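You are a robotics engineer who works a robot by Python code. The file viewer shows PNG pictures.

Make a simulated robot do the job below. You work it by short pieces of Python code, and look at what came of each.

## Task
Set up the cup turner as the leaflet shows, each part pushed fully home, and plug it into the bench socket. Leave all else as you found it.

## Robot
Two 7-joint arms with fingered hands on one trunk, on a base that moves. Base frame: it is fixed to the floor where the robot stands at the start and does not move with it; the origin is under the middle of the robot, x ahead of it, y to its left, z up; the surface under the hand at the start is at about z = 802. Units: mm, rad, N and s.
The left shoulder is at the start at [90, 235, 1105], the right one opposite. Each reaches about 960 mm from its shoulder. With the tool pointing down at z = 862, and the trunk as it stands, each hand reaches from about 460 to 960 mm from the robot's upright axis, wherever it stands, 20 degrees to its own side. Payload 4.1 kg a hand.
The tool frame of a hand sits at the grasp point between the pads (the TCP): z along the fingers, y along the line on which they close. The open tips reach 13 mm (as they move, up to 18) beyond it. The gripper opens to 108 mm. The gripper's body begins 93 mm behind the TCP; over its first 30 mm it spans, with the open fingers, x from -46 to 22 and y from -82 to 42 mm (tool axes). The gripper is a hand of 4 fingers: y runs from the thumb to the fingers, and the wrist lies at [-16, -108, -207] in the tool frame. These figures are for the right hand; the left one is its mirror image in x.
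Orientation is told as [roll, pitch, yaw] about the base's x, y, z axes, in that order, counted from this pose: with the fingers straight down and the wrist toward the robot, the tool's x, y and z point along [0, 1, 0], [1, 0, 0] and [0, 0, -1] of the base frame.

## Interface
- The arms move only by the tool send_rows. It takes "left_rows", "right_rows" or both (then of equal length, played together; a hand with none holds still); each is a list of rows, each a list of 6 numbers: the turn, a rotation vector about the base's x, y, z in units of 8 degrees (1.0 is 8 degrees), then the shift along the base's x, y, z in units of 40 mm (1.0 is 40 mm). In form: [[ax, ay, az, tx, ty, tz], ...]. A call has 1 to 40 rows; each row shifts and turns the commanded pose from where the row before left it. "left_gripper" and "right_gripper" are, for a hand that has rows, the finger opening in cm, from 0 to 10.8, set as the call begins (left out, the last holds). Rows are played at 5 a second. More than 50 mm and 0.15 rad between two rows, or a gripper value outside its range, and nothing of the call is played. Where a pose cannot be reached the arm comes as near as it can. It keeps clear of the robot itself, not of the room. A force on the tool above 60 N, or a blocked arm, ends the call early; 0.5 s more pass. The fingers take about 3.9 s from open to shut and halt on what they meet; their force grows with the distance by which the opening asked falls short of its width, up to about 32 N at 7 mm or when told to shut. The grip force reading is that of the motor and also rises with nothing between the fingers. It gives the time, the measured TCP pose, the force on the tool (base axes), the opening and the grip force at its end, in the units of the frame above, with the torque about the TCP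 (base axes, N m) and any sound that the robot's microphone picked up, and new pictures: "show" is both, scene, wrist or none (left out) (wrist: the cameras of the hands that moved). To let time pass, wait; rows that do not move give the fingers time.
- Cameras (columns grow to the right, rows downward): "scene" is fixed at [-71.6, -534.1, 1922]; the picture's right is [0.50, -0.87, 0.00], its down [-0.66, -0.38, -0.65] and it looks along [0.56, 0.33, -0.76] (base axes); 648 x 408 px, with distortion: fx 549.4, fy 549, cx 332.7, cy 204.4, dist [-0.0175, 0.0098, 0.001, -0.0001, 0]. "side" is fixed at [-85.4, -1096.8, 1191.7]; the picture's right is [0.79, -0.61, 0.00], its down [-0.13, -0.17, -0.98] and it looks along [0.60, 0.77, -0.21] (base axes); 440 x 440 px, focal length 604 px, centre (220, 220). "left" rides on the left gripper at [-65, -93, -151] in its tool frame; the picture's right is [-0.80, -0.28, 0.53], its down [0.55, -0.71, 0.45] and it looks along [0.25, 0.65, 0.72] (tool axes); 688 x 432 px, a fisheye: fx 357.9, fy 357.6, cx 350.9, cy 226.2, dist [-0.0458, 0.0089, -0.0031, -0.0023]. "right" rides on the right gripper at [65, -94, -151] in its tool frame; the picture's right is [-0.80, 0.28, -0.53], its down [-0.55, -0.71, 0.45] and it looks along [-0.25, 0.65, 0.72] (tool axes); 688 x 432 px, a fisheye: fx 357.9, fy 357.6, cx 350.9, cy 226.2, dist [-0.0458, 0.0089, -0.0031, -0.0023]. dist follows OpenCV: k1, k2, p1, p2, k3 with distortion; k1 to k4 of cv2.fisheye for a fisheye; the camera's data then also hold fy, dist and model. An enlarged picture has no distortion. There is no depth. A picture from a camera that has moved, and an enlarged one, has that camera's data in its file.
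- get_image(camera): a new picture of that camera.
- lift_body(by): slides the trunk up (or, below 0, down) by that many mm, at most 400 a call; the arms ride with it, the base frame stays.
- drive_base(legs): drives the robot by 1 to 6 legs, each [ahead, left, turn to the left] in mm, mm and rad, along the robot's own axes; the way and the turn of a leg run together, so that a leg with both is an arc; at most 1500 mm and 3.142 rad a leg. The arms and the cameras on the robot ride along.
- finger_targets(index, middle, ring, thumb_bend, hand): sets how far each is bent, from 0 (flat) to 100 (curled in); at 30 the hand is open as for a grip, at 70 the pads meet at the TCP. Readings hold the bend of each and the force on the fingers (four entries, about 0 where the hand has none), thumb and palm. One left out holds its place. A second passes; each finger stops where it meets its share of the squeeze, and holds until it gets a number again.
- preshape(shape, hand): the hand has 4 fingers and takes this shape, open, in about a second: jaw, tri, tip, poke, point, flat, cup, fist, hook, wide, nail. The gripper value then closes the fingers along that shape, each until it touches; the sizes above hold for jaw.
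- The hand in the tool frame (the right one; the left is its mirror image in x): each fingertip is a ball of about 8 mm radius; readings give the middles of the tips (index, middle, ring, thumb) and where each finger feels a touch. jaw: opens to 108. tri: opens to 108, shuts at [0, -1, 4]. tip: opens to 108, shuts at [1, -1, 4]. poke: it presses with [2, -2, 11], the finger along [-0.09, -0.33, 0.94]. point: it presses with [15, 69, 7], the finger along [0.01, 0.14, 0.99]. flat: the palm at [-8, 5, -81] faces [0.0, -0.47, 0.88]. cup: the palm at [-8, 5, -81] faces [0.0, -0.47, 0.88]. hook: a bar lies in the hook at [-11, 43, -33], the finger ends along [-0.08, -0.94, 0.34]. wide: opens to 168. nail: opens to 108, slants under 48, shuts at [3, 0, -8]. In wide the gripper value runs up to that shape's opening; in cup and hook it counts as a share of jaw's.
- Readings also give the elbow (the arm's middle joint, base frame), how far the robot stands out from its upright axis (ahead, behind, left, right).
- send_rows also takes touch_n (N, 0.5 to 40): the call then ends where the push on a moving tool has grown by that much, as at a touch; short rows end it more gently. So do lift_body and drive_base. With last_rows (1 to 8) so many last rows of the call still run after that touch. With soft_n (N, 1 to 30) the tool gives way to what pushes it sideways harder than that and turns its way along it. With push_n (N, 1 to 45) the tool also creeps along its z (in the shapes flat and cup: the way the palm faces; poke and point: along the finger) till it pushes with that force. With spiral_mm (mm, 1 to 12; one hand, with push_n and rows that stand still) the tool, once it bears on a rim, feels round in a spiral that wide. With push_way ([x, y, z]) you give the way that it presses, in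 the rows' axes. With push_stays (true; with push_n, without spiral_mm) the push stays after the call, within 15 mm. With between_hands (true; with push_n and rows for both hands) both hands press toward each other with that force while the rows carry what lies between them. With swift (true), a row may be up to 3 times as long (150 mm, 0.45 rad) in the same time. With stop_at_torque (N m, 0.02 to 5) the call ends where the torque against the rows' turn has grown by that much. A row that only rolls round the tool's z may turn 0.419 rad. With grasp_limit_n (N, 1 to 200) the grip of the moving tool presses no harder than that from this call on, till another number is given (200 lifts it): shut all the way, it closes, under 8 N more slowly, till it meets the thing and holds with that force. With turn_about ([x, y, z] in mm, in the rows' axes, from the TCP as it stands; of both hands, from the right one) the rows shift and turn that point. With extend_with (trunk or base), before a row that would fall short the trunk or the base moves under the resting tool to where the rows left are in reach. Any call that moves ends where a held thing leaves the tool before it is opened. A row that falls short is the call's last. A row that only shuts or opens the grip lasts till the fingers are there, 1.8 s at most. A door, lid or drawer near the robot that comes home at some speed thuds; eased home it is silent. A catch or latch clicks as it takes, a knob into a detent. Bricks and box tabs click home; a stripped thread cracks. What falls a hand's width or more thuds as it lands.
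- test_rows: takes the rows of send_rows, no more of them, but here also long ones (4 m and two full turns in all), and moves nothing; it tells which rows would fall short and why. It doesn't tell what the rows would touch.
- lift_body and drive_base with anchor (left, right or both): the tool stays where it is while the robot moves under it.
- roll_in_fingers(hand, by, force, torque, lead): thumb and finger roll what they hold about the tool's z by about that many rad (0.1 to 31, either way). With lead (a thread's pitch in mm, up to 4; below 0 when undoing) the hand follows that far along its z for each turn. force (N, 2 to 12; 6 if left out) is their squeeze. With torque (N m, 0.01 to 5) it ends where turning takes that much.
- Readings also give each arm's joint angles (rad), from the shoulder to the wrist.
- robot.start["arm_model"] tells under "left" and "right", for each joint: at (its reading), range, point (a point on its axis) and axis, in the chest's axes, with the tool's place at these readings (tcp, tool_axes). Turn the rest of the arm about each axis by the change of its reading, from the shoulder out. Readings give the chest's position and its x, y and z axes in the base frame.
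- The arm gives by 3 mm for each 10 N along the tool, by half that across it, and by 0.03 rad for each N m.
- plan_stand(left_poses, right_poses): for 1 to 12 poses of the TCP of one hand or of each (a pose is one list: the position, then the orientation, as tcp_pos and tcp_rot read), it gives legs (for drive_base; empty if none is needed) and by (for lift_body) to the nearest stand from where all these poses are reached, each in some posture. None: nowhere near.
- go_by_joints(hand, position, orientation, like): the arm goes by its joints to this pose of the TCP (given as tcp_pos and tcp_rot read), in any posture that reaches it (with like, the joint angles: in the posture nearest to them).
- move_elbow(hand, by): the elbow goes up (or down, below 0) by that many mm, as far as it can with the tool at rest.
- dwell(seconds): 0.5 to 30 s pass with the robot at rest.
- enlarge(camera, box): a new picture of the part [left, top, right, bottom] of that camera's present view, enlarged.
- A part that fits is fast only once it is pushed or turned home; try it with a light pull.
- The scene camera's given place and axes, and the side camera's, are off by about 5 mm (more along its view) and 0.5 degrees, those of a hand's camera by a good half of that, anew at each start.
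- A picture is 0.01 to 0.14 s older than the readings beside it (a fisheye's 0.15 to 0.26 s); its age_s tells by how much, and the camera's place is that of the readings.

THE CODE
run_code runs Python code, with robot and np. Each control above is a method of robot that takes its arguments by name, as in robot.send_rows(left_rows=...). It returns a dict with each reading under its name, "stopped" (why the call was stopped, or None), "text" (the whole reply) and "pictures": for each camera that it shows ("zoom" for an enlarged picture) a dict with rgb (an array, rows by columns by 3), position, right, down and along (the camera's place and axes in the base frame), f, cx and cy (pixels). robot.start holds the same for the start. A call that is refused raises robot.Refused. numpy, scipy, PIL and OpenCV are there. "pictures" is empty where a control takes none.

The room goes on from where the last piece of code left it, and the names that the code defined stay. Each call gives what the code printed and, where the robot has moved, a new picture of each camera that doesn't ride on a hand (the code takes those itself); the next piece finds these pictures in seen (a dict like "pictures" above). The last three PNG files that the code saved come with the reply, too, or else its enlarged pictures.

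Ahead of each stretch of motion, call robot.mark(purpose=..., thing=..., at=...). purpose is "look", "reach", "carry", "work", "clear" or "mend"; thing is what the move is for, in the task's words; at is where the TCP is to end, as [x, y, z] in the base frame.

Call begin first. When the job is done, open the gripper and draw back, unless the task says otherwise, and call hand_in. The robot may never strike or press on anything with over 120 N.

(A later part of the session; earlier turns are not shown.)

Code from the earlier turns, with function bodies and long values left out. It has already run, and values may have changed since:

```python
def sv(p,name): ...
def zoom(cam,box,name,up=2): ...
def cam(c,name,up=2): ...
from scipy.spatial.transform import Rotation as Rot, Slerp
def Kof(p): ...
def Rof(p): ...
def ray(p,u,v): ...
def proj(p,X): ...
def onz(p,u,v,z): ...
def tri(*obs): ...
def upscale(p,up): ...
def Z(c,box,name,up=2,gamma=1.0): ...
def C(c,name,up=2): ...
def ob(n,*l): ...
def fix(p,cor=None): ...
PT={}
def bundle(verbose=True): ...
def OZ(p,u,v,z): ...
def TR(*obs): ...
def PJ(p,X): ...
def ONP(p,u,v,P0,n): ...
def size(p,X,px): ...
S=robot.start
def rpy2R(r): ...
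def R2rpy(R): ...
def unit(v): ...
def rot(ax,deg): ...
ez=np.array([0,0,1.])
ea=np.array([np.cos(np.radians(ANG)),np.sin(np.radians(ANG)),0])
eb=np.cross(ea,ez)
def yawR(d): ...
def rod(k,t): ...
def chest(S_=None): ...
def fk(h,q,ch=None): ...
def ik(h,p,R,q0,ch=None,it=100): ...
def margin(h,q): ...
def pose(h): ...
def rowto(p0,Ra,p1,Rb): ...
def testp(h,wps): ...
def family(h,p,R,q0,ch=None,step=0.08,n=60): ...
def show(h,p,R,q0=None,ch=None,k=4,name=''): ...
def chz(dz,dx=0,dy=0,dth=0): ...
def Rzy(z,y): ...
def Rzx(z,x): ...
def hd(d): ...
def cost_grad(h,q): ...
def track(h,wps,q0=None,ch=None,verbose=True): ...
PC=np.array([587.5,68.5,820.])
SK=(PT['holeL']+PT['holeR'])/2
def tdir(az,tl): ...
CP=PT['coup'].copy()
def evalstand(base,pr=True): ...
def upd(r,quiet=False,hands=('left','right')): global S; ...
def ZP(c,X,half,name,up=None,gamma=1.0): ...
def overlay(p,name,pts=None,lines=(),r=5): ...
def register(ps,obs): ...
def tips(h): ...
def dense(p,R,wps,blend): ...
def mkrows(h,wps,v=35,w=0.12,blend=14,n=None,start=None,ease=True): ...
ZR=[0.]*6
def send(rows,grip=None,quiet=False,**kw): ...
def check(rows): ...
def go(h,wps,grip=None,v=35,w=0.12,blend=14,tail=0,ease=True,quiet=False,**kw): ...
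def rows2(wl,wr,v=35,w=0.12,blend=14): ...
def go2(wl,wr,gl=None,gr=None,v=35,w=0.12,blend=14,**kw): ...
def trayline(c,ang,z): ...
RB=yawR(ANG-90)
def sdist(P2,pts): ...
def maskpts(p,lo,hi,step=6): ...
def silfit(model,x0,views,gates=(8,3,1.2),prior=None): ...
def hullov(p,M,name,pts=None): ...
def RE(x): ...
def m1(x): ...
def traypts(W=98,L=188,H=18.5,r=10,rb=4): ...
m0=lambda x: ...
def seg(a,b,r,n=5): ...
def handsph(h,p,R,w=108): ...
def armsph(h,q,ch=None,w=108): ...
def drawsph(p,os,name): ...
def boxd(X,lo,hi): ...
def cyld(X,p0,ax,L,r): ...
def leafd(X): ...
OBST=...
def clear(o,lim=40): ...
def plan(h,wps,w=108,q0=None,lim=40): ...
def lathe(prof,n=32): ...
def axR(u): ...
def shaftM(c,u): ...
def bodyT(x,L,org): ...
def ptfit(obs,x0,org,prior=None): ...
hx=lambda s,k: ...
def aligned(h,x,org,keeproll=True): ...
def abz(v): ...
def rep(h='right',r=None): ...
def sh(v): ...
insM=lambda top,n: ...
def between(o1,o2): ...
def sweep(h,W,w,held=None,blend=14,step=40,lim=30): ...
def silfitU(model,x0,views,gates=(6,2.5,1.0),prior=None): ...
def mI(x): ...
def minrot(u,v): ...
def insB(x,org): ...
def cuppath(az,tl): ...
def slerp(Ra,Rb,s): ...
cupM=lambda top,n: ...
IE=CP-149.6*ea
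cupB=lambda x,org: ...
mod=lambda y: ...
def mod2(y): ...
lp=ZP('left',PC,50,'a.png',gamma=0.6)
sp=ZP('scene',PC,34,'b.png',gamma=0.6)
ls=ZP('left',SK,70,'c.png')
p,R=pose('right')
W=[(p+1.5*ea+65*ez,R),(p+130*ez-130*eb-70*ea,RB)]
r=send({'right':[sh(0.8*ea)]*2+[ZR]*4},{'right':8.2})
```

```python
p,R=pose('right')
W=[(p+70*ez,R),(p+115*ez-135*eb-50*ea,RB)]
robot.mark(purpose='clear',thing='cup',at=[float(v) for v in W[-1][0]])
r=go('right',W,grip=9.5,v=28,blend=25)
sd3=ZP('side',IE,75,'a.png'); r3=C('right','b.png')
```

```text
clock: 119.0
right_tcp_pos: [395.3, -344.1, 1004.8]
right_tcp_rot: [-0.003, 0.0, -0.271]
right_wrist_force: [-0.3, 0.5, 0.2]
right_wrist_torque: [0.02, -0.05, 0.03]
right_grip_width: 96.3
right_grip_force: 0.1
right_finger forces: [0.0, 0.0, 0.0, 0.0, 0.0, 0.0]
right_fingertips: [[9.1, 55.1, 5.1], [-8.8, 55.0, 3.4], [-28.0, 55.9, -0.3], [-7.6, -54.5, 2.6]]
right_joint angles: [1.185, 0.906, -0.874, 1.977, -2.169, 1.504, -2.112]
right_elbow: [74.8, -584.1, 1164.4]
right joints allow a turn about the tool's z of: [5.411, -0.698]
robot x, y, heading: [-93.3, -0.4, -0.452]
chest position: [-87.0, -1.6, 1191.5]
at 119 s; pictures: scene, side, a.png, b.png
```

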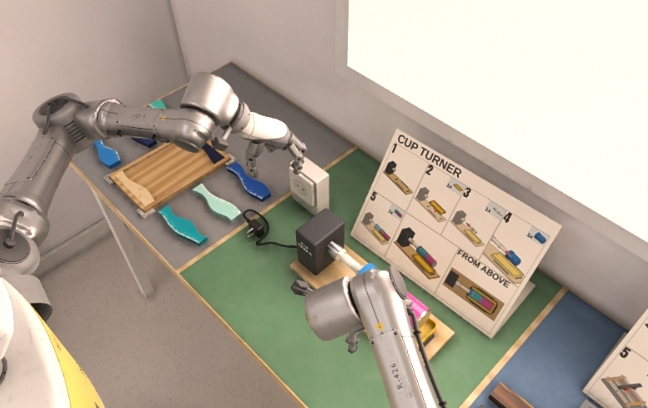

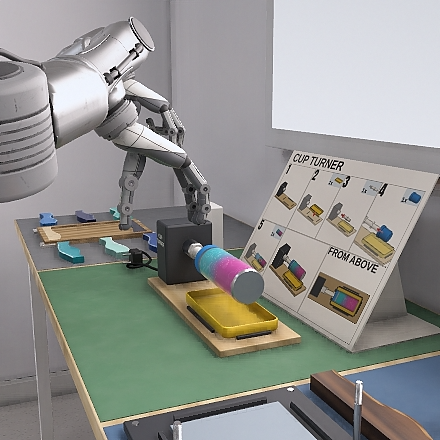

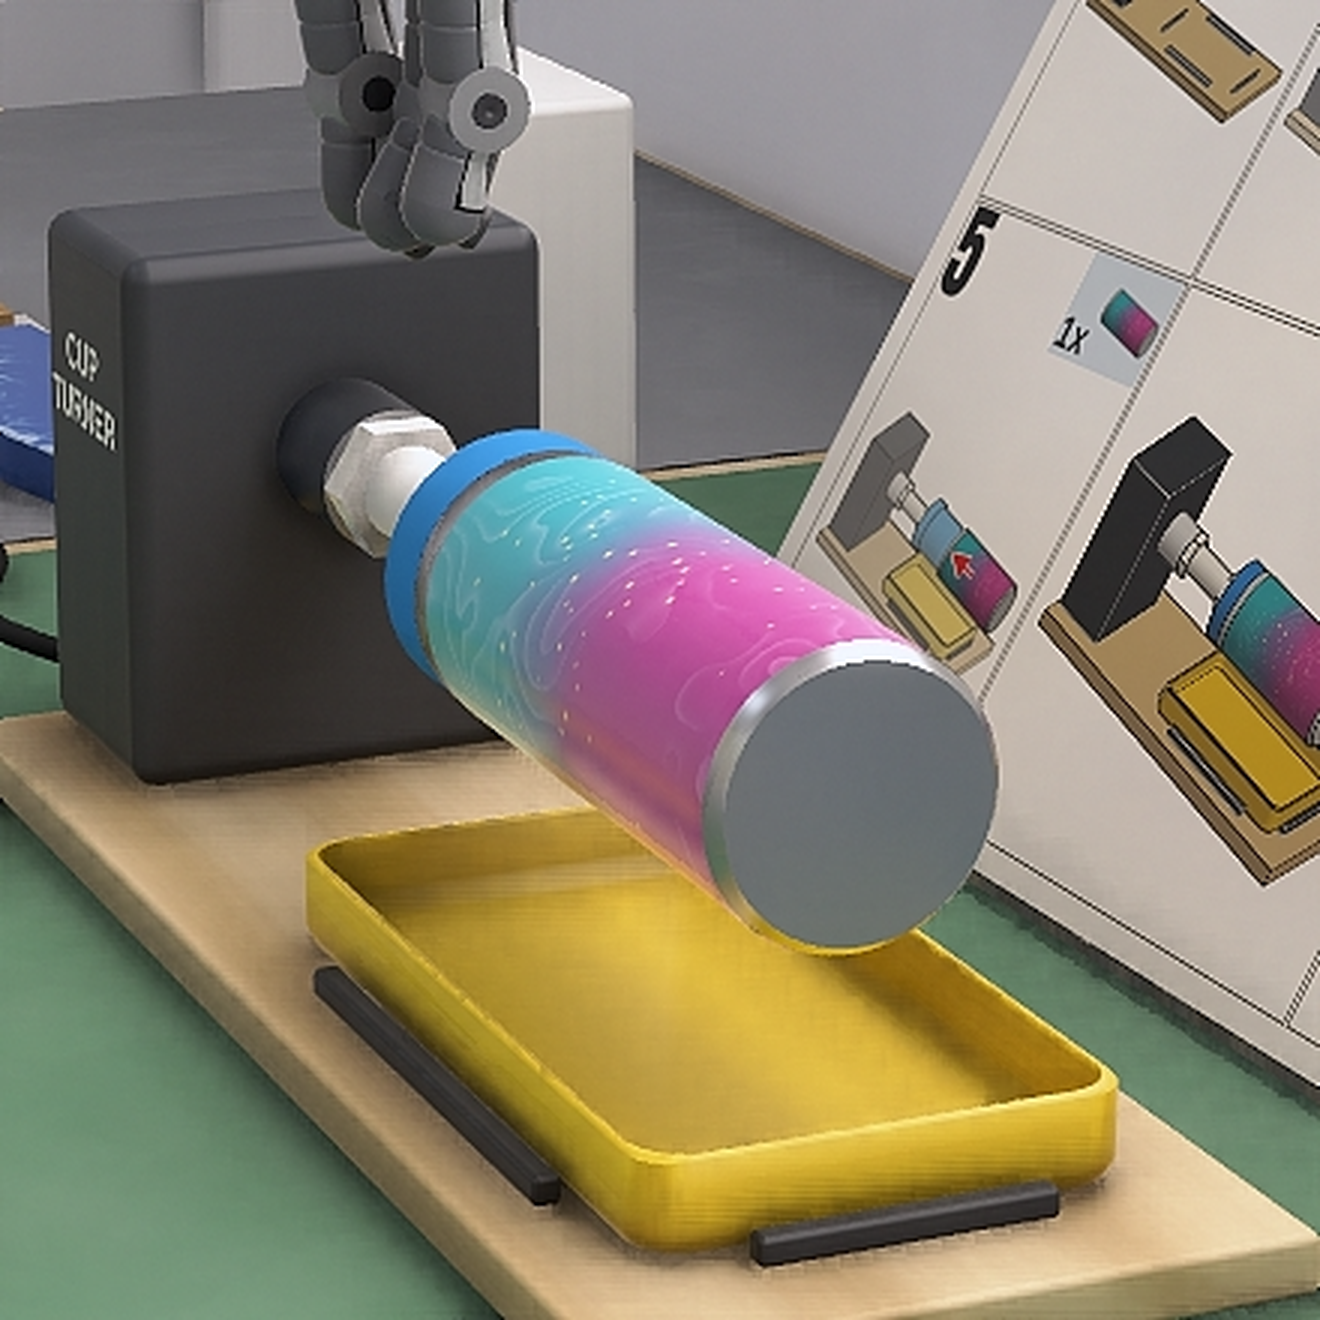

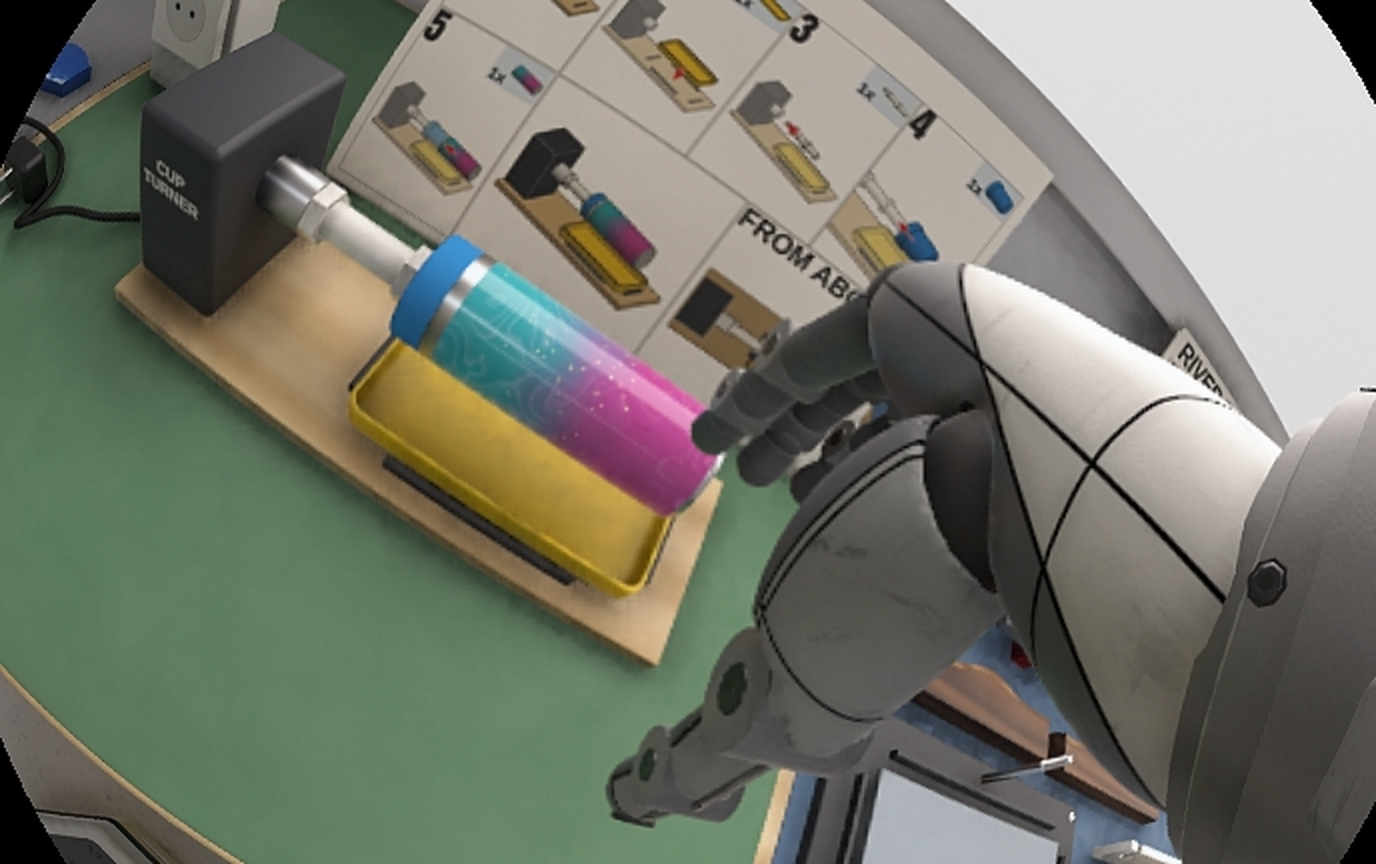

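```python
register([lp,ls],[(ls,'holeR',729,581),(lp,'pinU',930,1247),(lp,'pinD',986,1229)])
sph=np.array([unit(v) for v in np.random.default_rng(0).normal(size=(150,3))])
def plugL(dK=40,dP=22,dU=36,r=4):
    return np.vstack([np.array([sk*(dK/2-r),s_*(dP/2-r),su*(dU/2-r)])+r*sph for sk in(-1,1) for s_ in(-1,1) for su in(-1,1)])
# plug frame columns K,P,U
def RPl(yaw): return rot(ez,yaw)
Plp=[(640,703),(600,711),(570,745),(520,840),(470,930),(425,1020),(416,1055),(430,1100),(575,1238),(605,1250),(670,1232),(730,1212),(760,1165),(870,960),(890,900),(880,845),(840,802),(780,752),(720,713)]
Psp=[(625,298),(645,305),(690,345),(735,385),(744,430),(750,480),(720,505),(685,525),(665,518),(635,492),(566,420),(560,385),(556,355),(590,320)]
m=lambda y:plugL(y[4],y[5],2*(y[2]-802),y[6])@RPl(y[3]).T+y[:3]
yp=silfit(m,[*PC,77,40,22,4],[(lp,Plp),(sp,Psp)]); print(yp)
print('pins',TR((lp,930,1247),(sp,543,465)),TR((lp,986,1229),(sp,553,520)))
print('pin roots',TR((lp,742,1068),(sp,607,417)),TR((lp,812,1060),(sp,616,473)))
PC=yp[:3].copy(); RP0=RPl(yp[3])
hullov(lp,m(yp),'a.png'); hullov(sp,m(yp),'b.png')
# cord height by curve matching
cl=np.array([(85,1250),(130,1070),(220,880),(330,730),(450,660),(600,636),(720,660),(820,720),(920,795),(1030,862),(1120,888),(1180,820),(1160,690),(1080,520),(1025,350),(1022,150)])
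cs=np.array([(545,305),(505,245),(530,207),(580,195),(640,215),(700,255),(755,310),(788,370),(790,430),(770,490),(730,535),(690,565),(657,598),(690,608),(760,597),(830,587),(900,598),(980,622),(1060,630),(1130,634)],float)
csd=np.vstack([np.linspace(cs[i],cs[i+1],20) for i in range(len(cs)-1)])
for u,v in cl:
    zs=np.arange(803,840,0.25); X=np.array([OZ(lp,u,v,z) for z in zs]); d=np.linalg.norm(PJ(sp,X)[:,None]-csd[None],axis=2).min(1); i=d.argmin()
    print((u,v),'KPU',RP0.T@(X[i]-PC),round(d[i],1))
```

```text
left#4 [ 0.13 -0.07 -0.22] [ 0.17 -1.27  0.13] res [0.2  0.29 0.06]
fit [(19, 19, 0.2), (14, 14, 0.29)]
[587.22  68.3  819.87  75.97  40.55  23.97   6.79]
pins (array([558.81,  75.89, 828.33]), [0.4, 0.4]) (array([558.45,  75.49, 810.22]), [0.3, 0.3])
pin roots (array([575.8 ,  70.98, 829.12]), [0.1, 0.1]) (array([574.61,  70.17, 811.85]), [0.1, 0.1])
(np.int64(85), np.int64(1250)) KPU [ 57.43 -32.33  -5.37] 0.4
(np.int64(130), np.int64(1070)) KPU [ 42.78 -37.31  -6.87] 0.6
(np.int64(220), np.int64(880)) KPU [ 25.57 -41.37 -15.12] 0.6
(np.int64(330), np.int64(730)) KPU [  7.47 -39.84 -16.87] 7.7
(np.int64(450), np.int64(660)) KPU [-11.87 -23.28  16.38] 0.1
(np.int64(600), np.int64(636)) KPU [-17.98 -20.62 -11.12] 0.8
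(np.int64(720), np.int64(660)) KPU [-23.   -11.19 -14.37] 0.3
(np.int64(820), np.int64(720)) KPU [-24.21  -1.75 -16.62] 1.1
(np.int64(920), np.int64(795)) KPU [-24.57   8.41 -16.87] 2.7
(np.int64(1030), np.int64(862)) KPU [-26.15  18.71 -16.37] 0.2
(np.int64(1120), np.int64(888)) KPU [-29.88  26.37 -12.37] 0.4
(np.int64(1180), np.int64(820)) KPU [-39.03  29.51  -2.12] 0.1
(np.int64(1160), np.int64(690)) KPU [-47.19  23.98  -0.37] 0.6
(np.int64(1080), np.int64(520)) KPU [-55.11  12.33  -0.87] 1.5
(np.int64(1025), np.int64(350)) KPU [-64.88   2.04  -0.37] 1.1
(np.int64(1022), np.int64(150)) KPU [-80.22  -6.23  -0.37] 0.9
at 119 s; pictures: a.png, b.png
```

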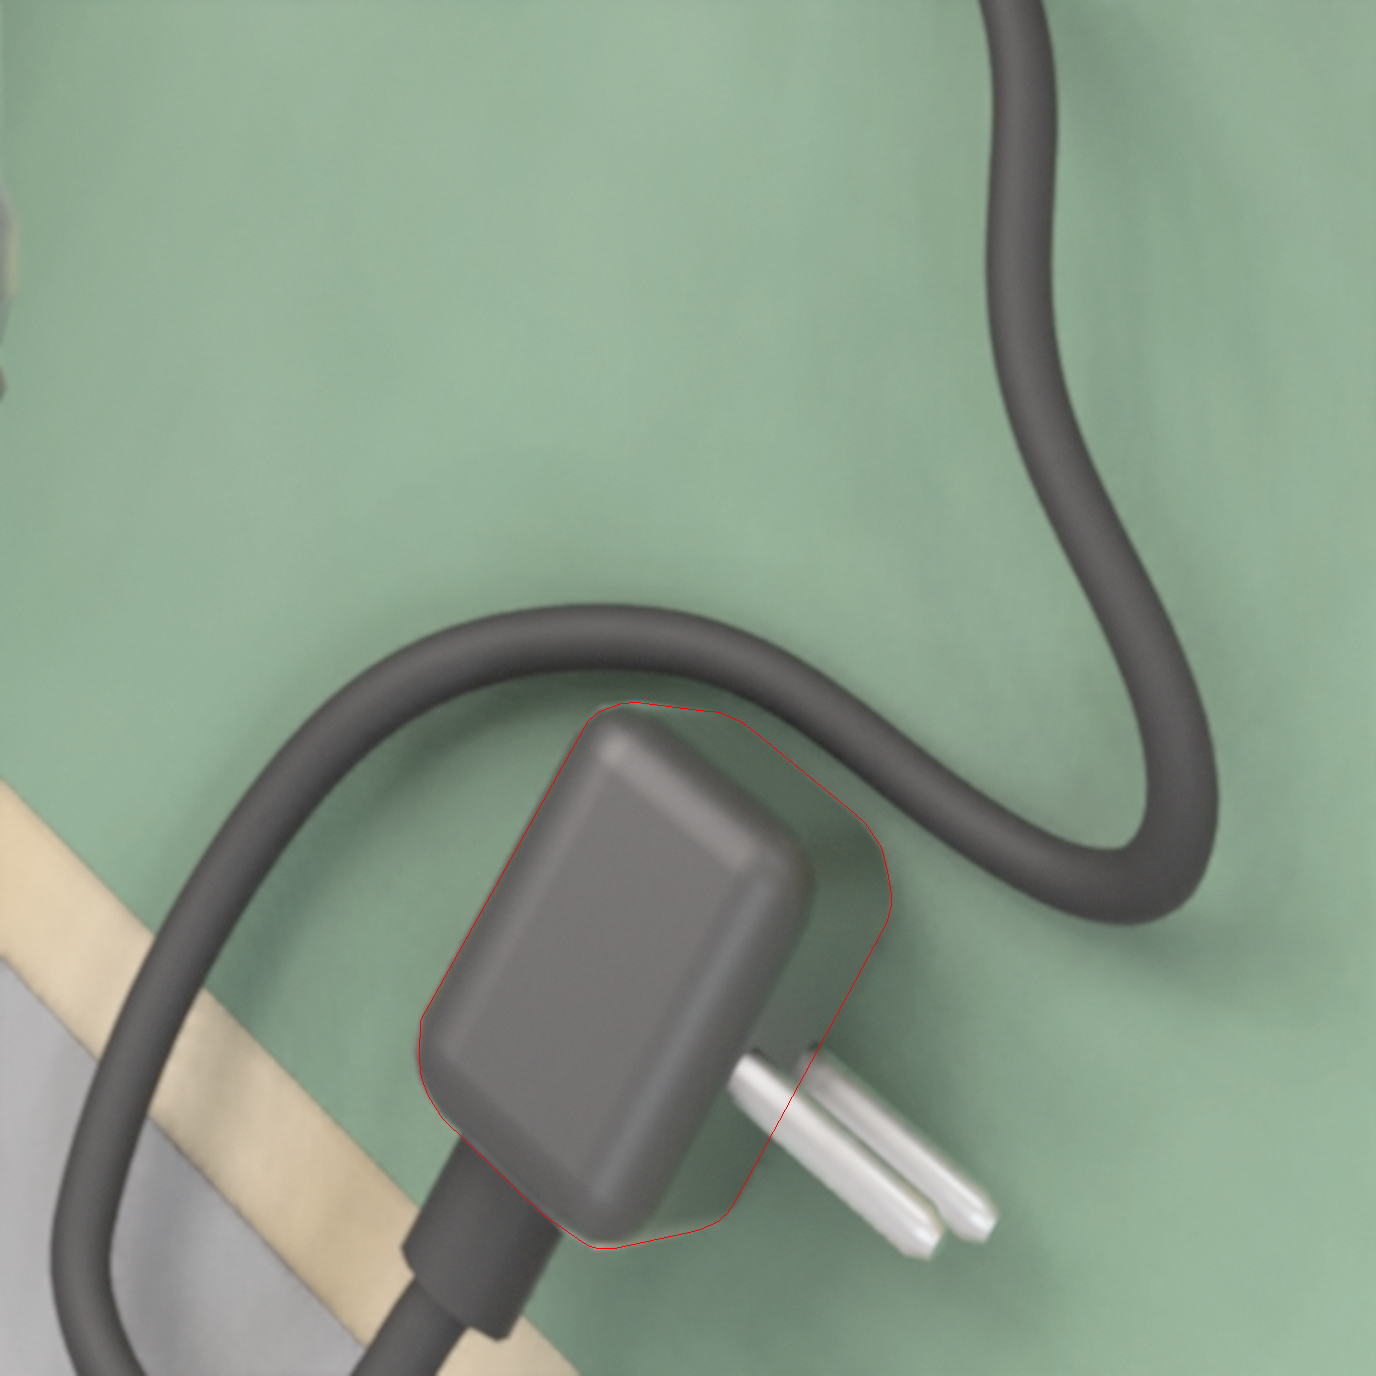

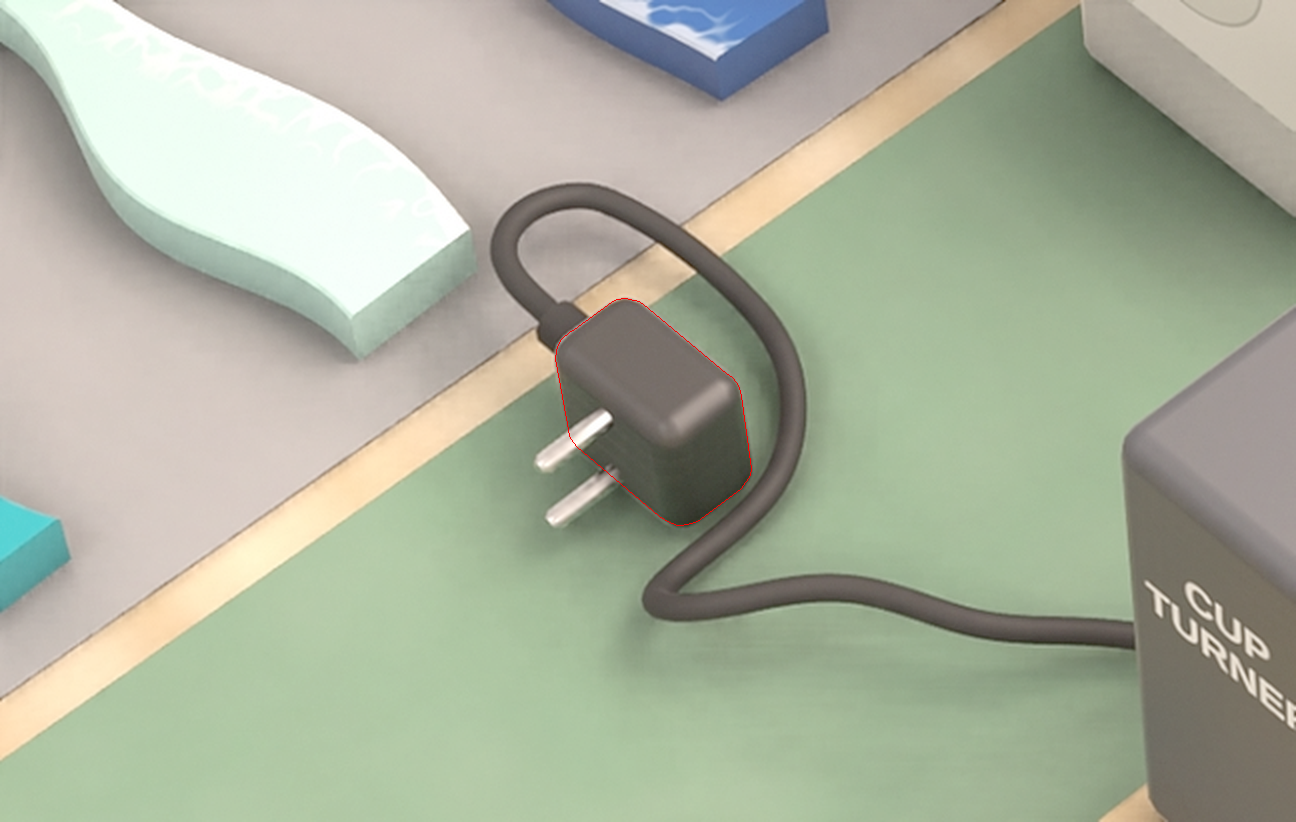

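```python
def Ryz(y,z):
    y=unit(y); z=np.array(z,float); z=unit(z-y*(z@y)); return np.c_[np.cross(y,z),y,z]
d2r=np.radians
sa=unit(PT['holeL']-PT['holeR']); sa[2]=0; sa=unit(sa+ea); sb=np.cross(sa,ez)
RPF=np.c_[ez,sb,sa]; print(np.linalg.det(RPF),sa,sb)
def grasp(al,be,thumb=(28,-2.5,13.3),tt=(2,-28,3.3)):
    G=Ryz([-np.cos(d2r(be)),0,-np.sin(d2r(be))],[0,np.sin(d2r(al)),-np.cos(d2r(al))])
    g=np.array(thumb,float)-G@np.array(tt); g[0]=0
    return g,G
wv=np.array([[693,112,808],[700,135,808],[708,165,808],[715,195,808],[562,146,808],[570,175,808]])
OBST['wave']=lambda X:np.min([np.hypot(np.maximum(np.linalg.norm(X[:,:2]-w[:2],axis=1)-22,0),np.maximum(X[:,2]-815,0)) for w in wv],axis=0)
for al in (20,27,34):
    g,G=grasp(al,10); print('al',al,'g',g,'index',g+G@np.array([-1,28,4]))
    T=lambda c,RP:(c+RP@g,RP@G)
    rv=Rot.from_matrix(RPF@RP0.T).as_rotvec(); ang=np.degrees(np.linalg.norm(rv)); ax=unit(rv)
    if ax[2]<0: ax=-ax; ang=360-ang
    pf=SK-60*sb
    p0,R0=pose('left'); pg,Rg=T(PC,RP0)
    W=[((p0+pg+90*ez)/2,slerp(R0,Rg,0.5)),(pg+90*ez,Rg),(pg,Rg),(pg+60*ez,Rg),T(PC+100*ez,rot(ax,ang/3)@RP0),T((PC+pf)/2+70*ez,rot(ax,2*ang/3)@RP0),T(pf,RPF),T(SK-11.5*sb,RPF)]
    plan('left',W,w=45)
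print(ax,ang); print([j['range'] for j in robot.start['arm_model']['left']['joints']] if 'joints' in robot.start['arm_model']['left'] else robot.start['arm_model']['left'].keys())
```

```text
1.0 [0.26 0.97 0.  ] [ 0.97 -0.26  0.  ]
al 20 g [ 0.   -1.77 12.17] index [-26.98   0.56   3.95]
left err 0.000 margin 0.31
   [589.  29. 996.] [ 0.82  1.23 -0.59  1.89  1.66 -1.3  -0.03] elb [ 406.  388. 1147.] | 
   [589.  68. 922.] [ 0.88  1.08 -0.69  1.52  1.9  -1.61 -0.67] elb [ 428.  339. 1119.] | 
   [589.  68. 832.] [ 0.81  1.01 -0.77  1.43  1.82 -1.5  -0.78] elb [ 422.  328. 1082.] | table-fingers 2, socket-flange 35, wave-thumb 34
   [589.  68. 892.] [ 0.87  1.07 -0.75  1.5   1.89 -1.55 -0.71] elb [ 427.  338. 1112.] | 
   [596.  70. 928.] [ 0.97  1.03 -0.86  1.01  2.29 -1.67 -0.09] elb [ 442.  310. 1123.] | socket-palm 18
   [628.  55. 926.] [ 0.79  1.1  -0.8   1.03  2.53 -1.42  0.74] elb [ 414.  355. 1097.] | socket-fingers 21
   [653.  38. 889.] [ 0.56  1.27 -0.78  1.54  2.47 -0.73  1.82] elb [ 363.  430. 1104.] | table-fingers 14, wave-fingers 17
   [700.  25. 889.] [ 0.65  1.16 -0.77  1.34  2.41 -0.85  1.83] elb [ 387.  393. 1087.] | table-fingers 14, socket-fingers -6, wave-fingers 13
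al 27 g [ 0.   -2.24 12.23] index [-27.04   0.49   4.32]
left err 0.000 margin 0.27
   [589.  29. 996.] [ 0.91  1.14 -0.6   1.67  1.89 -1.5  -0.48] elb [ 426.  352. 1143.] | 
   [589.  68. 922.] [ 0.93  1.04 -0.72  1.39  1.96 -1.69 -0.66] elb [ 437.  319. 1119.] | 
   [589.  68. 832.] [ 0.87  0.96 -0.81  1.28  1.89 -1.59 -0.78] elb [ 433.  304. 1083.] | table-fingers -1, socket-flange 17, wave-thumb 34
   [589.  68. 892.] [ 0.93  1.03 -0.8   1.36  1.96 -1.63 -0.71] elb [ 437.  316. 1115.] | 
   [597.  70. 928.] [ 0.98  1.   -0.9   0.89  2.39 -1.72 -0.09] elb [ 445.  297. 1119.] | socket-palm 20
   [628.  56. 926.] [ 0.71  1.12 -0.74  1.09  2.59 -1.34  0.8 ] elb [ 400.  373. 1087.] | socket-fingers 27, wave-fingers 38
   [652.  38. 889.] [ 0.53  1.31 -0.81  1.66  2.42 -0.55  1.96] elb [ 355.  442. 1114.] | table-fingers 15, wave-fingers 24
   [699.  26. 889.] [ 0.62  1.21 -0.8   1.47  2.38 -0.66  1.97] elb [ 377.  409. 1096.] | table-fingers 15, socket-fingers -6, wave-fingers 14
al 34 g [ 0.   -2.71 12.23] index [-27.1    0.37   4.68]
left err 0.000 margin 0.21
   [589.  29. 996.] [ 1.04  1.03 -0.67  1.43  2.04 -1.76 -0.84] elb [ 449.  302. 1148.] | 
   [590.  68. 922.] [ 1.02  1.02 -0.87  1.24  2.08 -1.73 -0.68] elb [ 449.  298. 1135.] | 
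   [590.  68. 832.] [ 0.96  0.92 -0.95  1.11  2.02 -1.64 -0.82] elb [ 446.  276. 1097.] | table-fingers -4, socket-flange 1, wave-thumb 34
   [590.  68. 892.] [ 1.02  1.   -0.94  1.2   2.08 -1.68 -0.73] elb [ 449.  292. 1129.] | socket-palm 35
   [597.  71. 927.] [ 1.    0.96 -0.97  0.76  2.51 -1.77 -0.09] elb [ 449.  283. 1116.] | socket-palm 21
   [628.  56. 926.] [ 0.62  1.13 -0.67  1.16  2.63 -1.25  0.85] elb [ 385.  389. 1076.] | socket-fingers 33, wave-fingers 35
   [652.  38. 889.] [ 0.56  1.37 -0.91  1.77  2.35 -0.34  2.12] elb [ 353.  448. 1133.] | table-fingers 16, wave-fingers 30
   [699.  26. 889.] [ 0.63  1.27 -0.89  1.6   2.33 -0.45  2.13] elb [ 374.  420. 1113.] | table-fingers 16, socket-fingers -5, wave-fingers 15
[0.18 0.68 0.71] 179.17196884290198
dict_keys(['at', 'range', 'point', 'axis', 'slides', 'tcp', 'tool_axes'])
at 119 s; pictures: none, as the robot has not moved
```

```python
g,G=grasp(22,10); pg,Rg=PC+RP0@g,RP0@G
robot.mark(purpose='reach',thing='plug',at=[float(v) for v in pg])
p0,R0=pose('left')
W=[(pg+100*ez,Rg),(pg+26*ez,Rg)]
sweep('left',W,70,blend=25); ok,t=check({'left':mkrows('left',W,blend=25)}); print(t); assert ok
upd(robot.preshape(shape='tip',hand='left'),hands=('left',))
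r=go('left',W,grip=5.6,v=28,w=0.12,blend=25)
print({k:RP0.T@(v-PC) for k,v in tips('left').items()})
lp=ZP('left',PC+20*ez,100,None,gamma=0.7); sp=ZP('scene',PC+15*ez,34,None,gamma=0.7); dp=ZP('side',PC+20*ez,36,None,gamma=0.6)
PM=plugL(40.3,23,36,5.7)@RP0.T+PC
for p_,n in((lp,'a.png'),(sp,'b.png'),(dp,'c.png')): hullov(p_,PM,n,{k:tips('left')[k] for k in 'IT'})
```

```text
err 0.000 margin 0.00
[ 589.   -6. 1062.] m 0.02 elb [ 458.  174. 1332.]  | other 
[ 589.   -1. 1054.] m 0.06 elb [ 457.  170. 1334.]  | other 
[ 589.    4. 1045.] m 0.10 elb [ 457.  168. 1334.]  | other 
[ 589.    9. 1037.] m 0.13 elb [ 457.  168. 1332.]  | other 
[ 589.   13. 1028.] m 0.16 elb [ 458.  170. 1329.]  | other 
[ 589.   18. 1020.] m 0.19 elb [ 460.  173. 1326.]  | other 
[ 589.   23. 1011.] m 0.23 elb [ 461.  179. 1321.]  | other 
[ 589.   28. 1003.] m 0.27 elb [ 462.  187. 1317.]  | other 
[589.  33. 994.] m 0.25 elb [ 462.  196. 1313.]  | other 
[589.  37. 986.] m 0.24 elb [ 462.  207. 1308.]  | other 
[589.  42. 977.] m 0.23 elb [ 462.  219. 1304.]  | other 
[589.  47. 969.] m 0.23 elb [ 461.  232. 1301.]  | other 
[589.  52. 960.] m 0.24 elb [ 459.  245. 1298.]  | other 
[589.  57. 952.] m 0.25 elb [ 457.  258. 1296.]  | other 
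[589.  61. 943.] m 0.27 elb [ 454.  271. 1295.]  | other 
[589.  66. 931.] m 0.29 elb [ 452.  281. 1291.]  | other 
[589.  68. 904.] m 0.31 elb [ 454.  283. 1276.]  | other 
[589.  68. 865.] m 0.33 elb [ 459.  277. 1251.]  | other 
[589.  68. 858.] m 0.35 elb [ 460.  278. 1244.] table-fingers 25 | other 
every row is in reach
left fingertips at the last pose, as now bent (base frame): [[606.0, 108.0, 857.0], [589.0, 111.0, 864.0], [582.0, 48.0, 920.0], [573.0, 26.0, 847.0]]
clock: 119.9
left_tcp_pos: [588.6, -10.4, 1070.5]
left_tcp_rot: [-0.001, -0.006, -0.787]
left_wrist_force: [0.4, 0.5, -1.0]
left_wrist_torque: [0.0, -0.01, -0.02]
left_grip_width: 101.0
left_grip_force: 0.0
left_finger forces: [0.1, 0.0, 0.0, 0.0, 0.0, 0.1]
left_fingertips: [[-1.9, 60.5, 2.7], [9.7, -4.4, -49.2], [27.7, -8.4, -60.6], [6.9, -61.3, 2.1]]
left_joint angles: [0.88, 1.244, -0.588, 2.176, 1.185, -1.342, 0.719]
left_elbow: [412.7, 382.8, 1164.6]
robot x, y, heading: [-93.3, -0.4, -0.452]
chest position: [-87.0, -1.6, 1191.5]
clock: 125.0
left_tcp_pos: [587.2, 65.9, 857.4]
left_tcp_rot: [0.4, -0.185, 1.327]
left_wrist_force: [-0.4, -0.2, -0.9]
left_wrist_torque: [0.0, 0.02, -0.03]
left_grip_width: 58.5
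left_grip_force: 0.1
left_finger forces: [0.0, 0.1, 0.0, 0.0, 0.0, 0.0]
left_fingertips: [[0.5, 35.8, 5.1], [10.4, -3.3, -51.9], [27.4, -8.2, -59.0], [3.0, -36.4, 3.6]]
left_joint angles: [1.555, 0.773, -2.002, 1.529, 1.756, -1.789, 2.632]
left_elbow: [473.3, 150.3, 1239.9]
left joints allow a turn about the tool's z of: [4.189, -1.047]
robot x, y, heading: [-93.3, -0.4, -0.452]
chest position: [-86.6, -1.3, 1193.3]
{'I': array([-36.71,   1.01,  26.41]), 'M': array([ -6.89, -29.99,  81.41]), 'R': array([ -2.12, -48.43,  82.34]), 'T': array([34.28, -2.05, 39.52])}
at 125 s; pictures: scene, side, a.png, b.png, c.png
```

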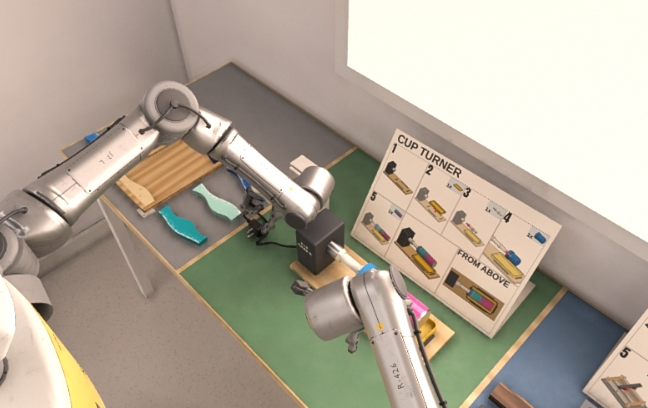

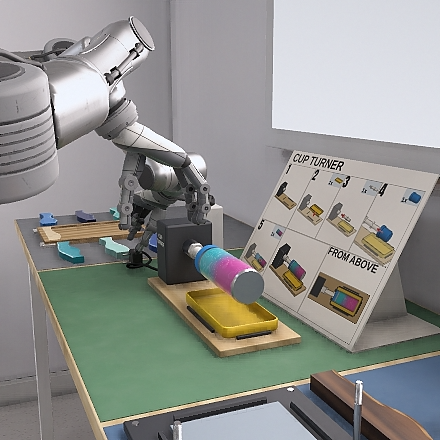

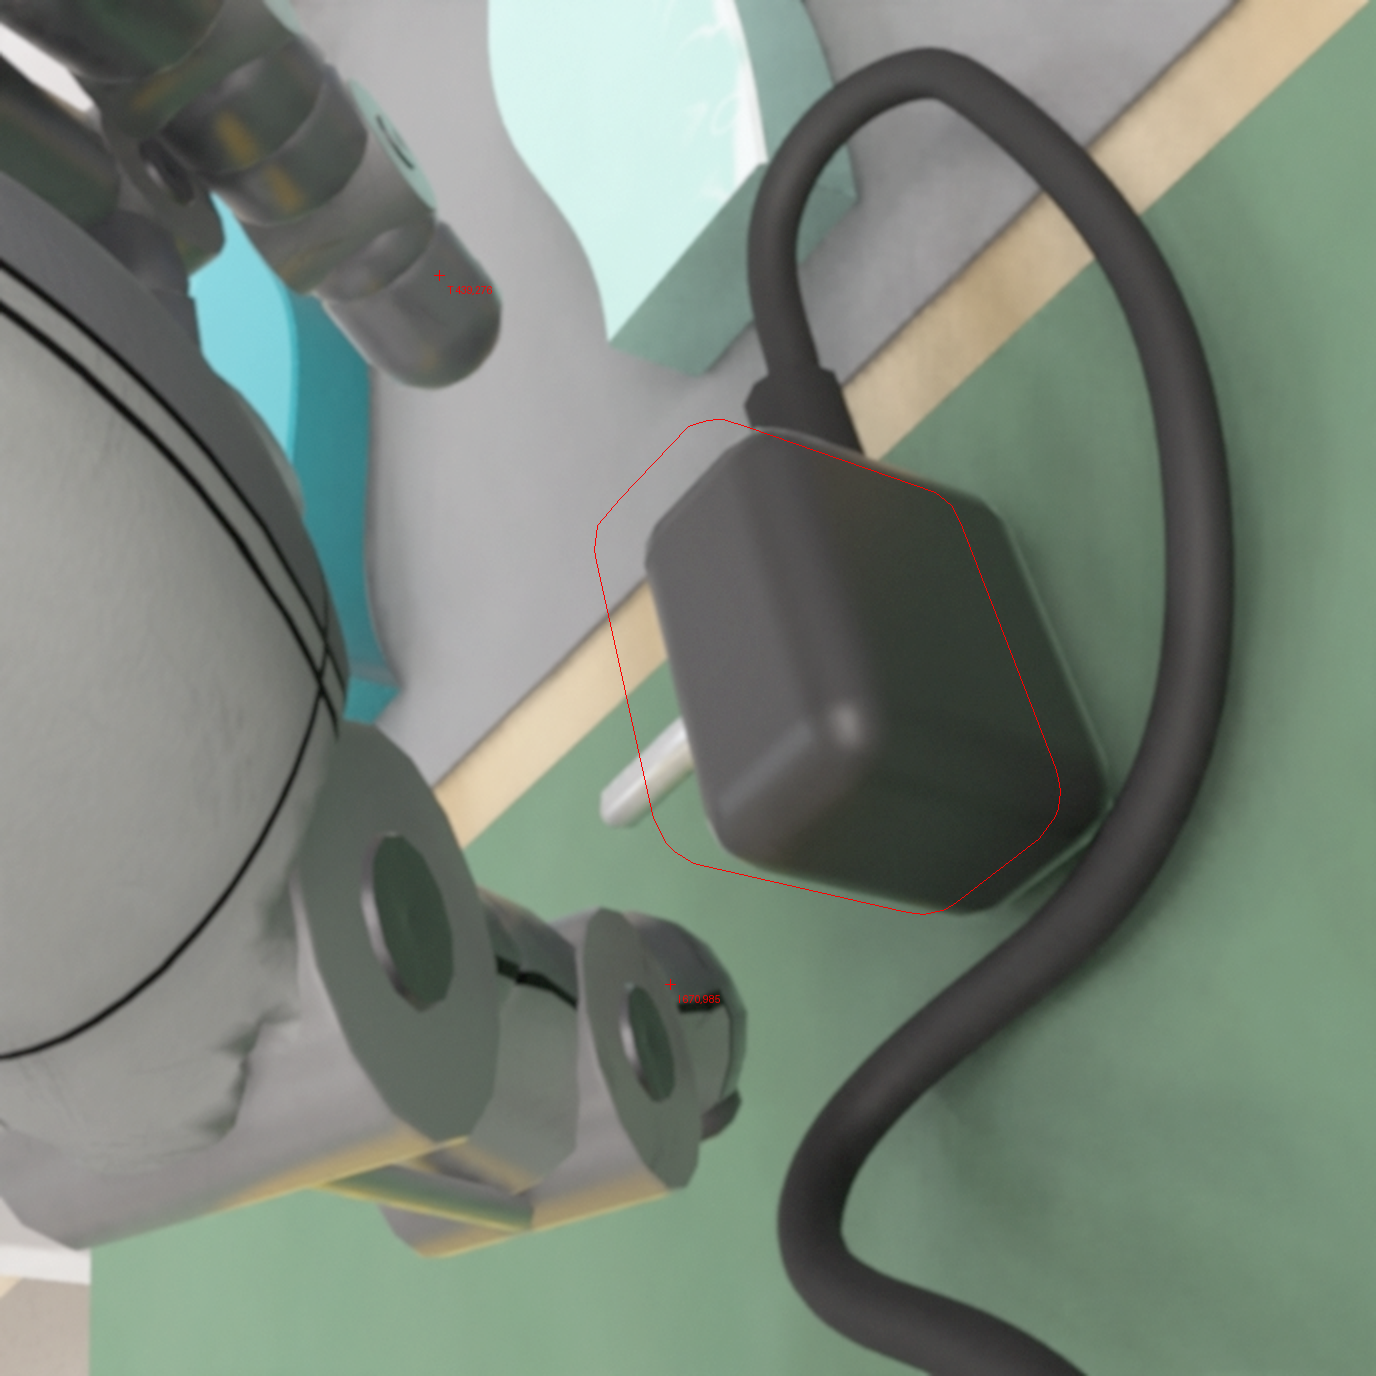

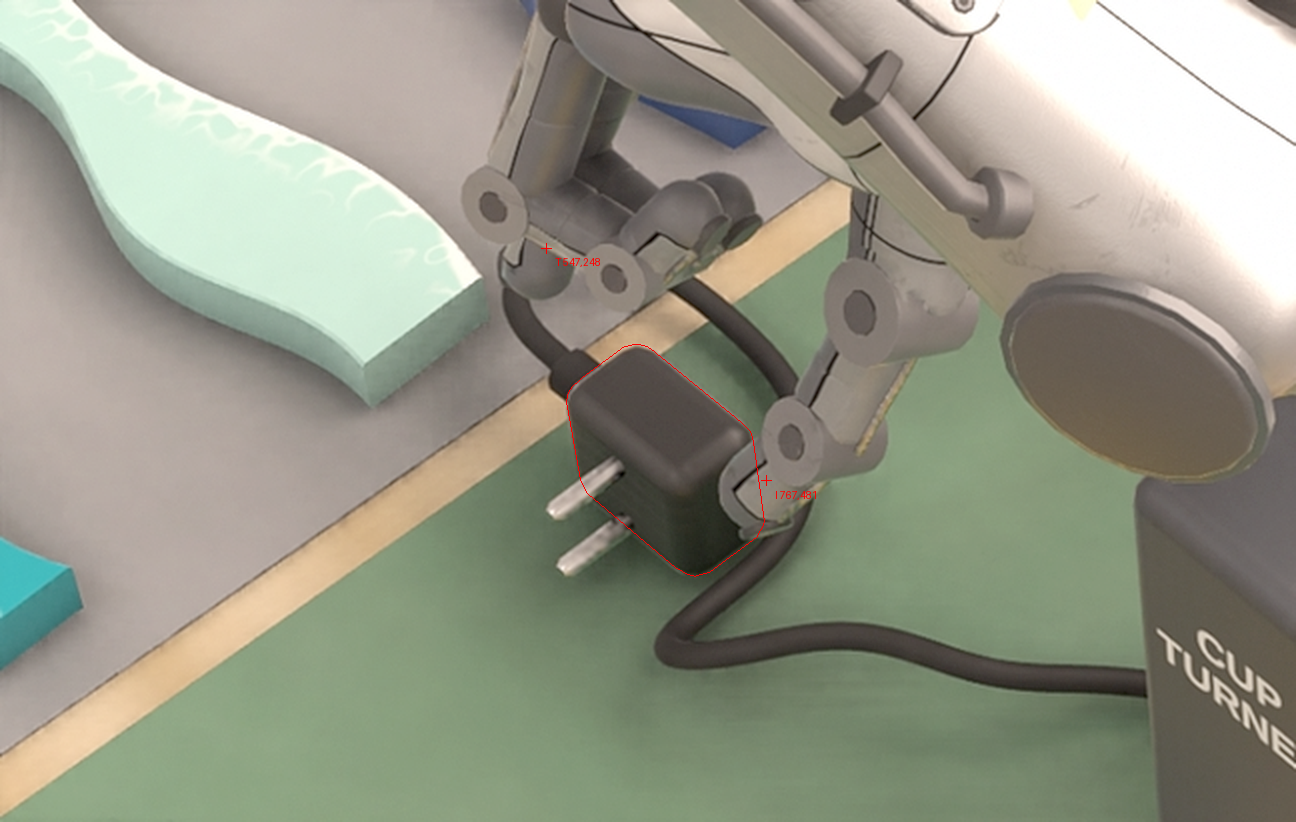

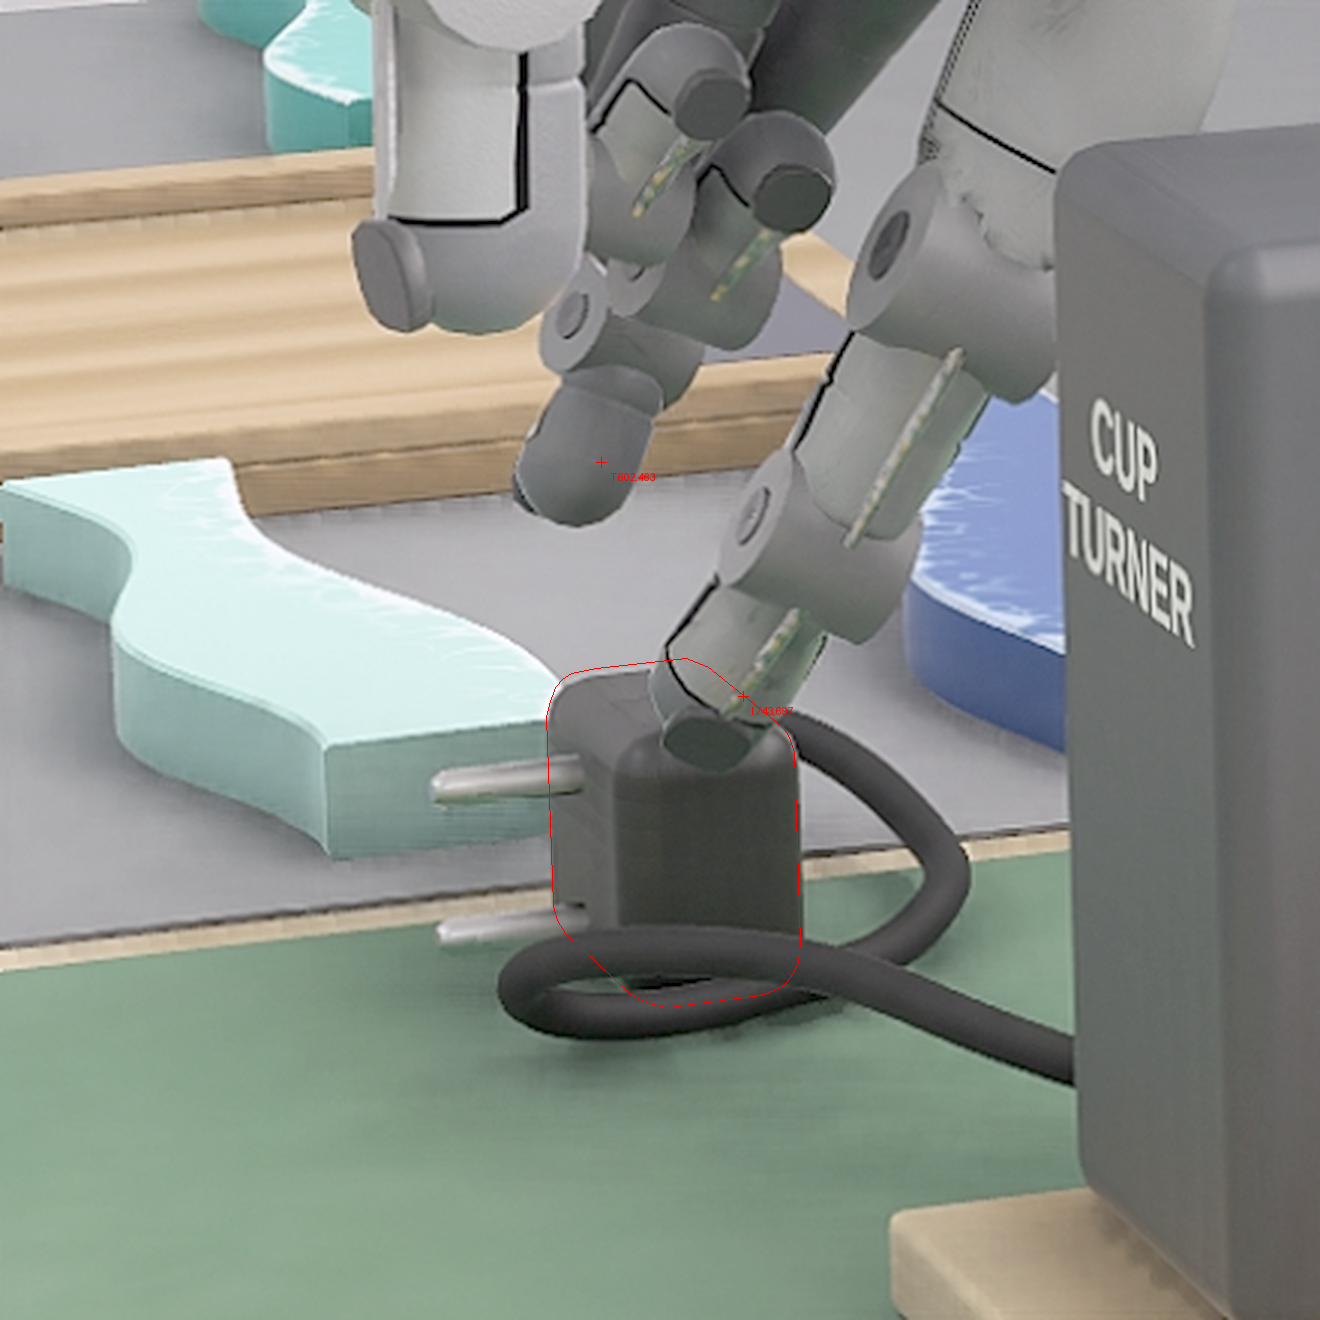

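```python
print(R0)
R0=np.array([[0.,1,0],[1,0,0],[0,0,-1]])
print({k:RP0.T@(v-PC) for k,v in tips('left').items()})
# which globals do my helpers rely on?
import types
used={}
for n,fn in list(globals().items()):
    if isinstance(fn,types.FunctionType) and fn.__globals__ is globals():
        st=[fn.__code__]; names=set()
        while st:
            c=st.pop(); names|=set(c.co_names); st+=[k for k in c.co_consts if isinstance(k,types.CodeType)]
        for k in names:
            if k in globals() and not isinstance(globals()[k],(types.FunctionType,types.ModuleType,type)): used.setdefault(k,[]).append(n)
print(used)
print(fk('left',S['left_joint angles'])[:2],pose('left'))
print(clear(armsph('left',S['left_joint angles'],w=58),80))
sc=Z('scene',[190,110,400,290],'a.png'); rr=Z('right',[0,0,230,170],'b.png'); sd=Z('side',[110,130,260,280],'c.png',3)
```

```text
[[-0.01 -1.   -0.01]
 [-1.    0.01 -0.01]
 [ 0.01  0.01 -1.  ]]
{'I': array([33.68,  1.92, 39.68]), 'M': array([-15.11, -11.21,  87.89]), 'R': array([-22.36,   1.68,  99.92]), 'T': array([-37.72,   3.57,  28.72])}
{'robot': ['zoom', 'cam', 'Z', 'C', 'testp', 'ZP', 'send', 'check'], 'OBS': ['ob', 'bundle'], 'COR': ['fix', 'bundle', 'register'], 'PT': ['bundle', 'register'], 'KNOWN': ['bundle'], 'x': ['bundle', 'register', 'silfit', 'ptfit', 'silfitU'], 'R0': ['rpy2R', 'R2rpy', 'yawR'], 'ez': ['yawR', 'chz', 'tdir', 'evalstand', 'm0', 'axR', 'bodyT', 'cuppath', 'RPl'], 'S': ['chest', 'pose', 'show', 'track', 'upd', 'tips', 'rep', 'sweep'], 'AMn': ['fk', 'ik', 'margin', 'family', 'cost_grad', 'track'], 'g': ['T'], 'G': ['T'], 'PC': ['evalstand'], 'CUP': ['evalstand', 'cuppath'], 'CP': ['evalstand', 'rep'], 'SK': ['evalstand'], 'ea': ['evalstand', 'boxd', 'axR', 'bodyT', 'aligned', 'abz', 'f', 'cuppath'], 'BL': ['evalstand'],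 'eb': ['evalstand', 'boxd', 'bodyT', 'abz'], 'SIZE': ['ZP'], 'line': ['overlay'], 'SHOT': ['register'], 'ZR': ['go'], 'TD': ['m1'], 'SG6': ['armsph'], 'LF0': ['leafd'], 'LFn': ['leafd'], 'LFv': ['leafd'], 'LFu': ['leafd'], 'OBST': ['clear'], 'BF': ['bodyT', 'aligned'], 'INS': ['insM', 'insB'], 'top': ['mI'], 'A': ['mI'], 'n': ['mI'], 'RB': ['cuppath'], 'p': ['cuppath'], 'PRE': ['cuppath'], 'R': ['cuppath'], 'CUPL': ['cupM', 'cupB', 'mod2'], 'IE': ['mod', 'mod2'], 'sph': ['plugL'], 'd2r': ['grasp']}
(array([584.56,  68.19, 860.08]), array([[-0.91,  0.24, -0.34],
       [ 0.15,  0.95,  0.26],
       [ 0.38,  0.18, -0.91]])) (array([587.2,  65.9, 857.4]), array([[-0.91,  0.24, -0.34],
       [ 0.15,  0.95,  0.26],
       [ 0.38,  0.18, -0.91]]))
table-thumb 41, motor-cam 17, socket-cam 26, wave-fingers 47
at 125 s; pictures: a.png, b.png, c.png
```

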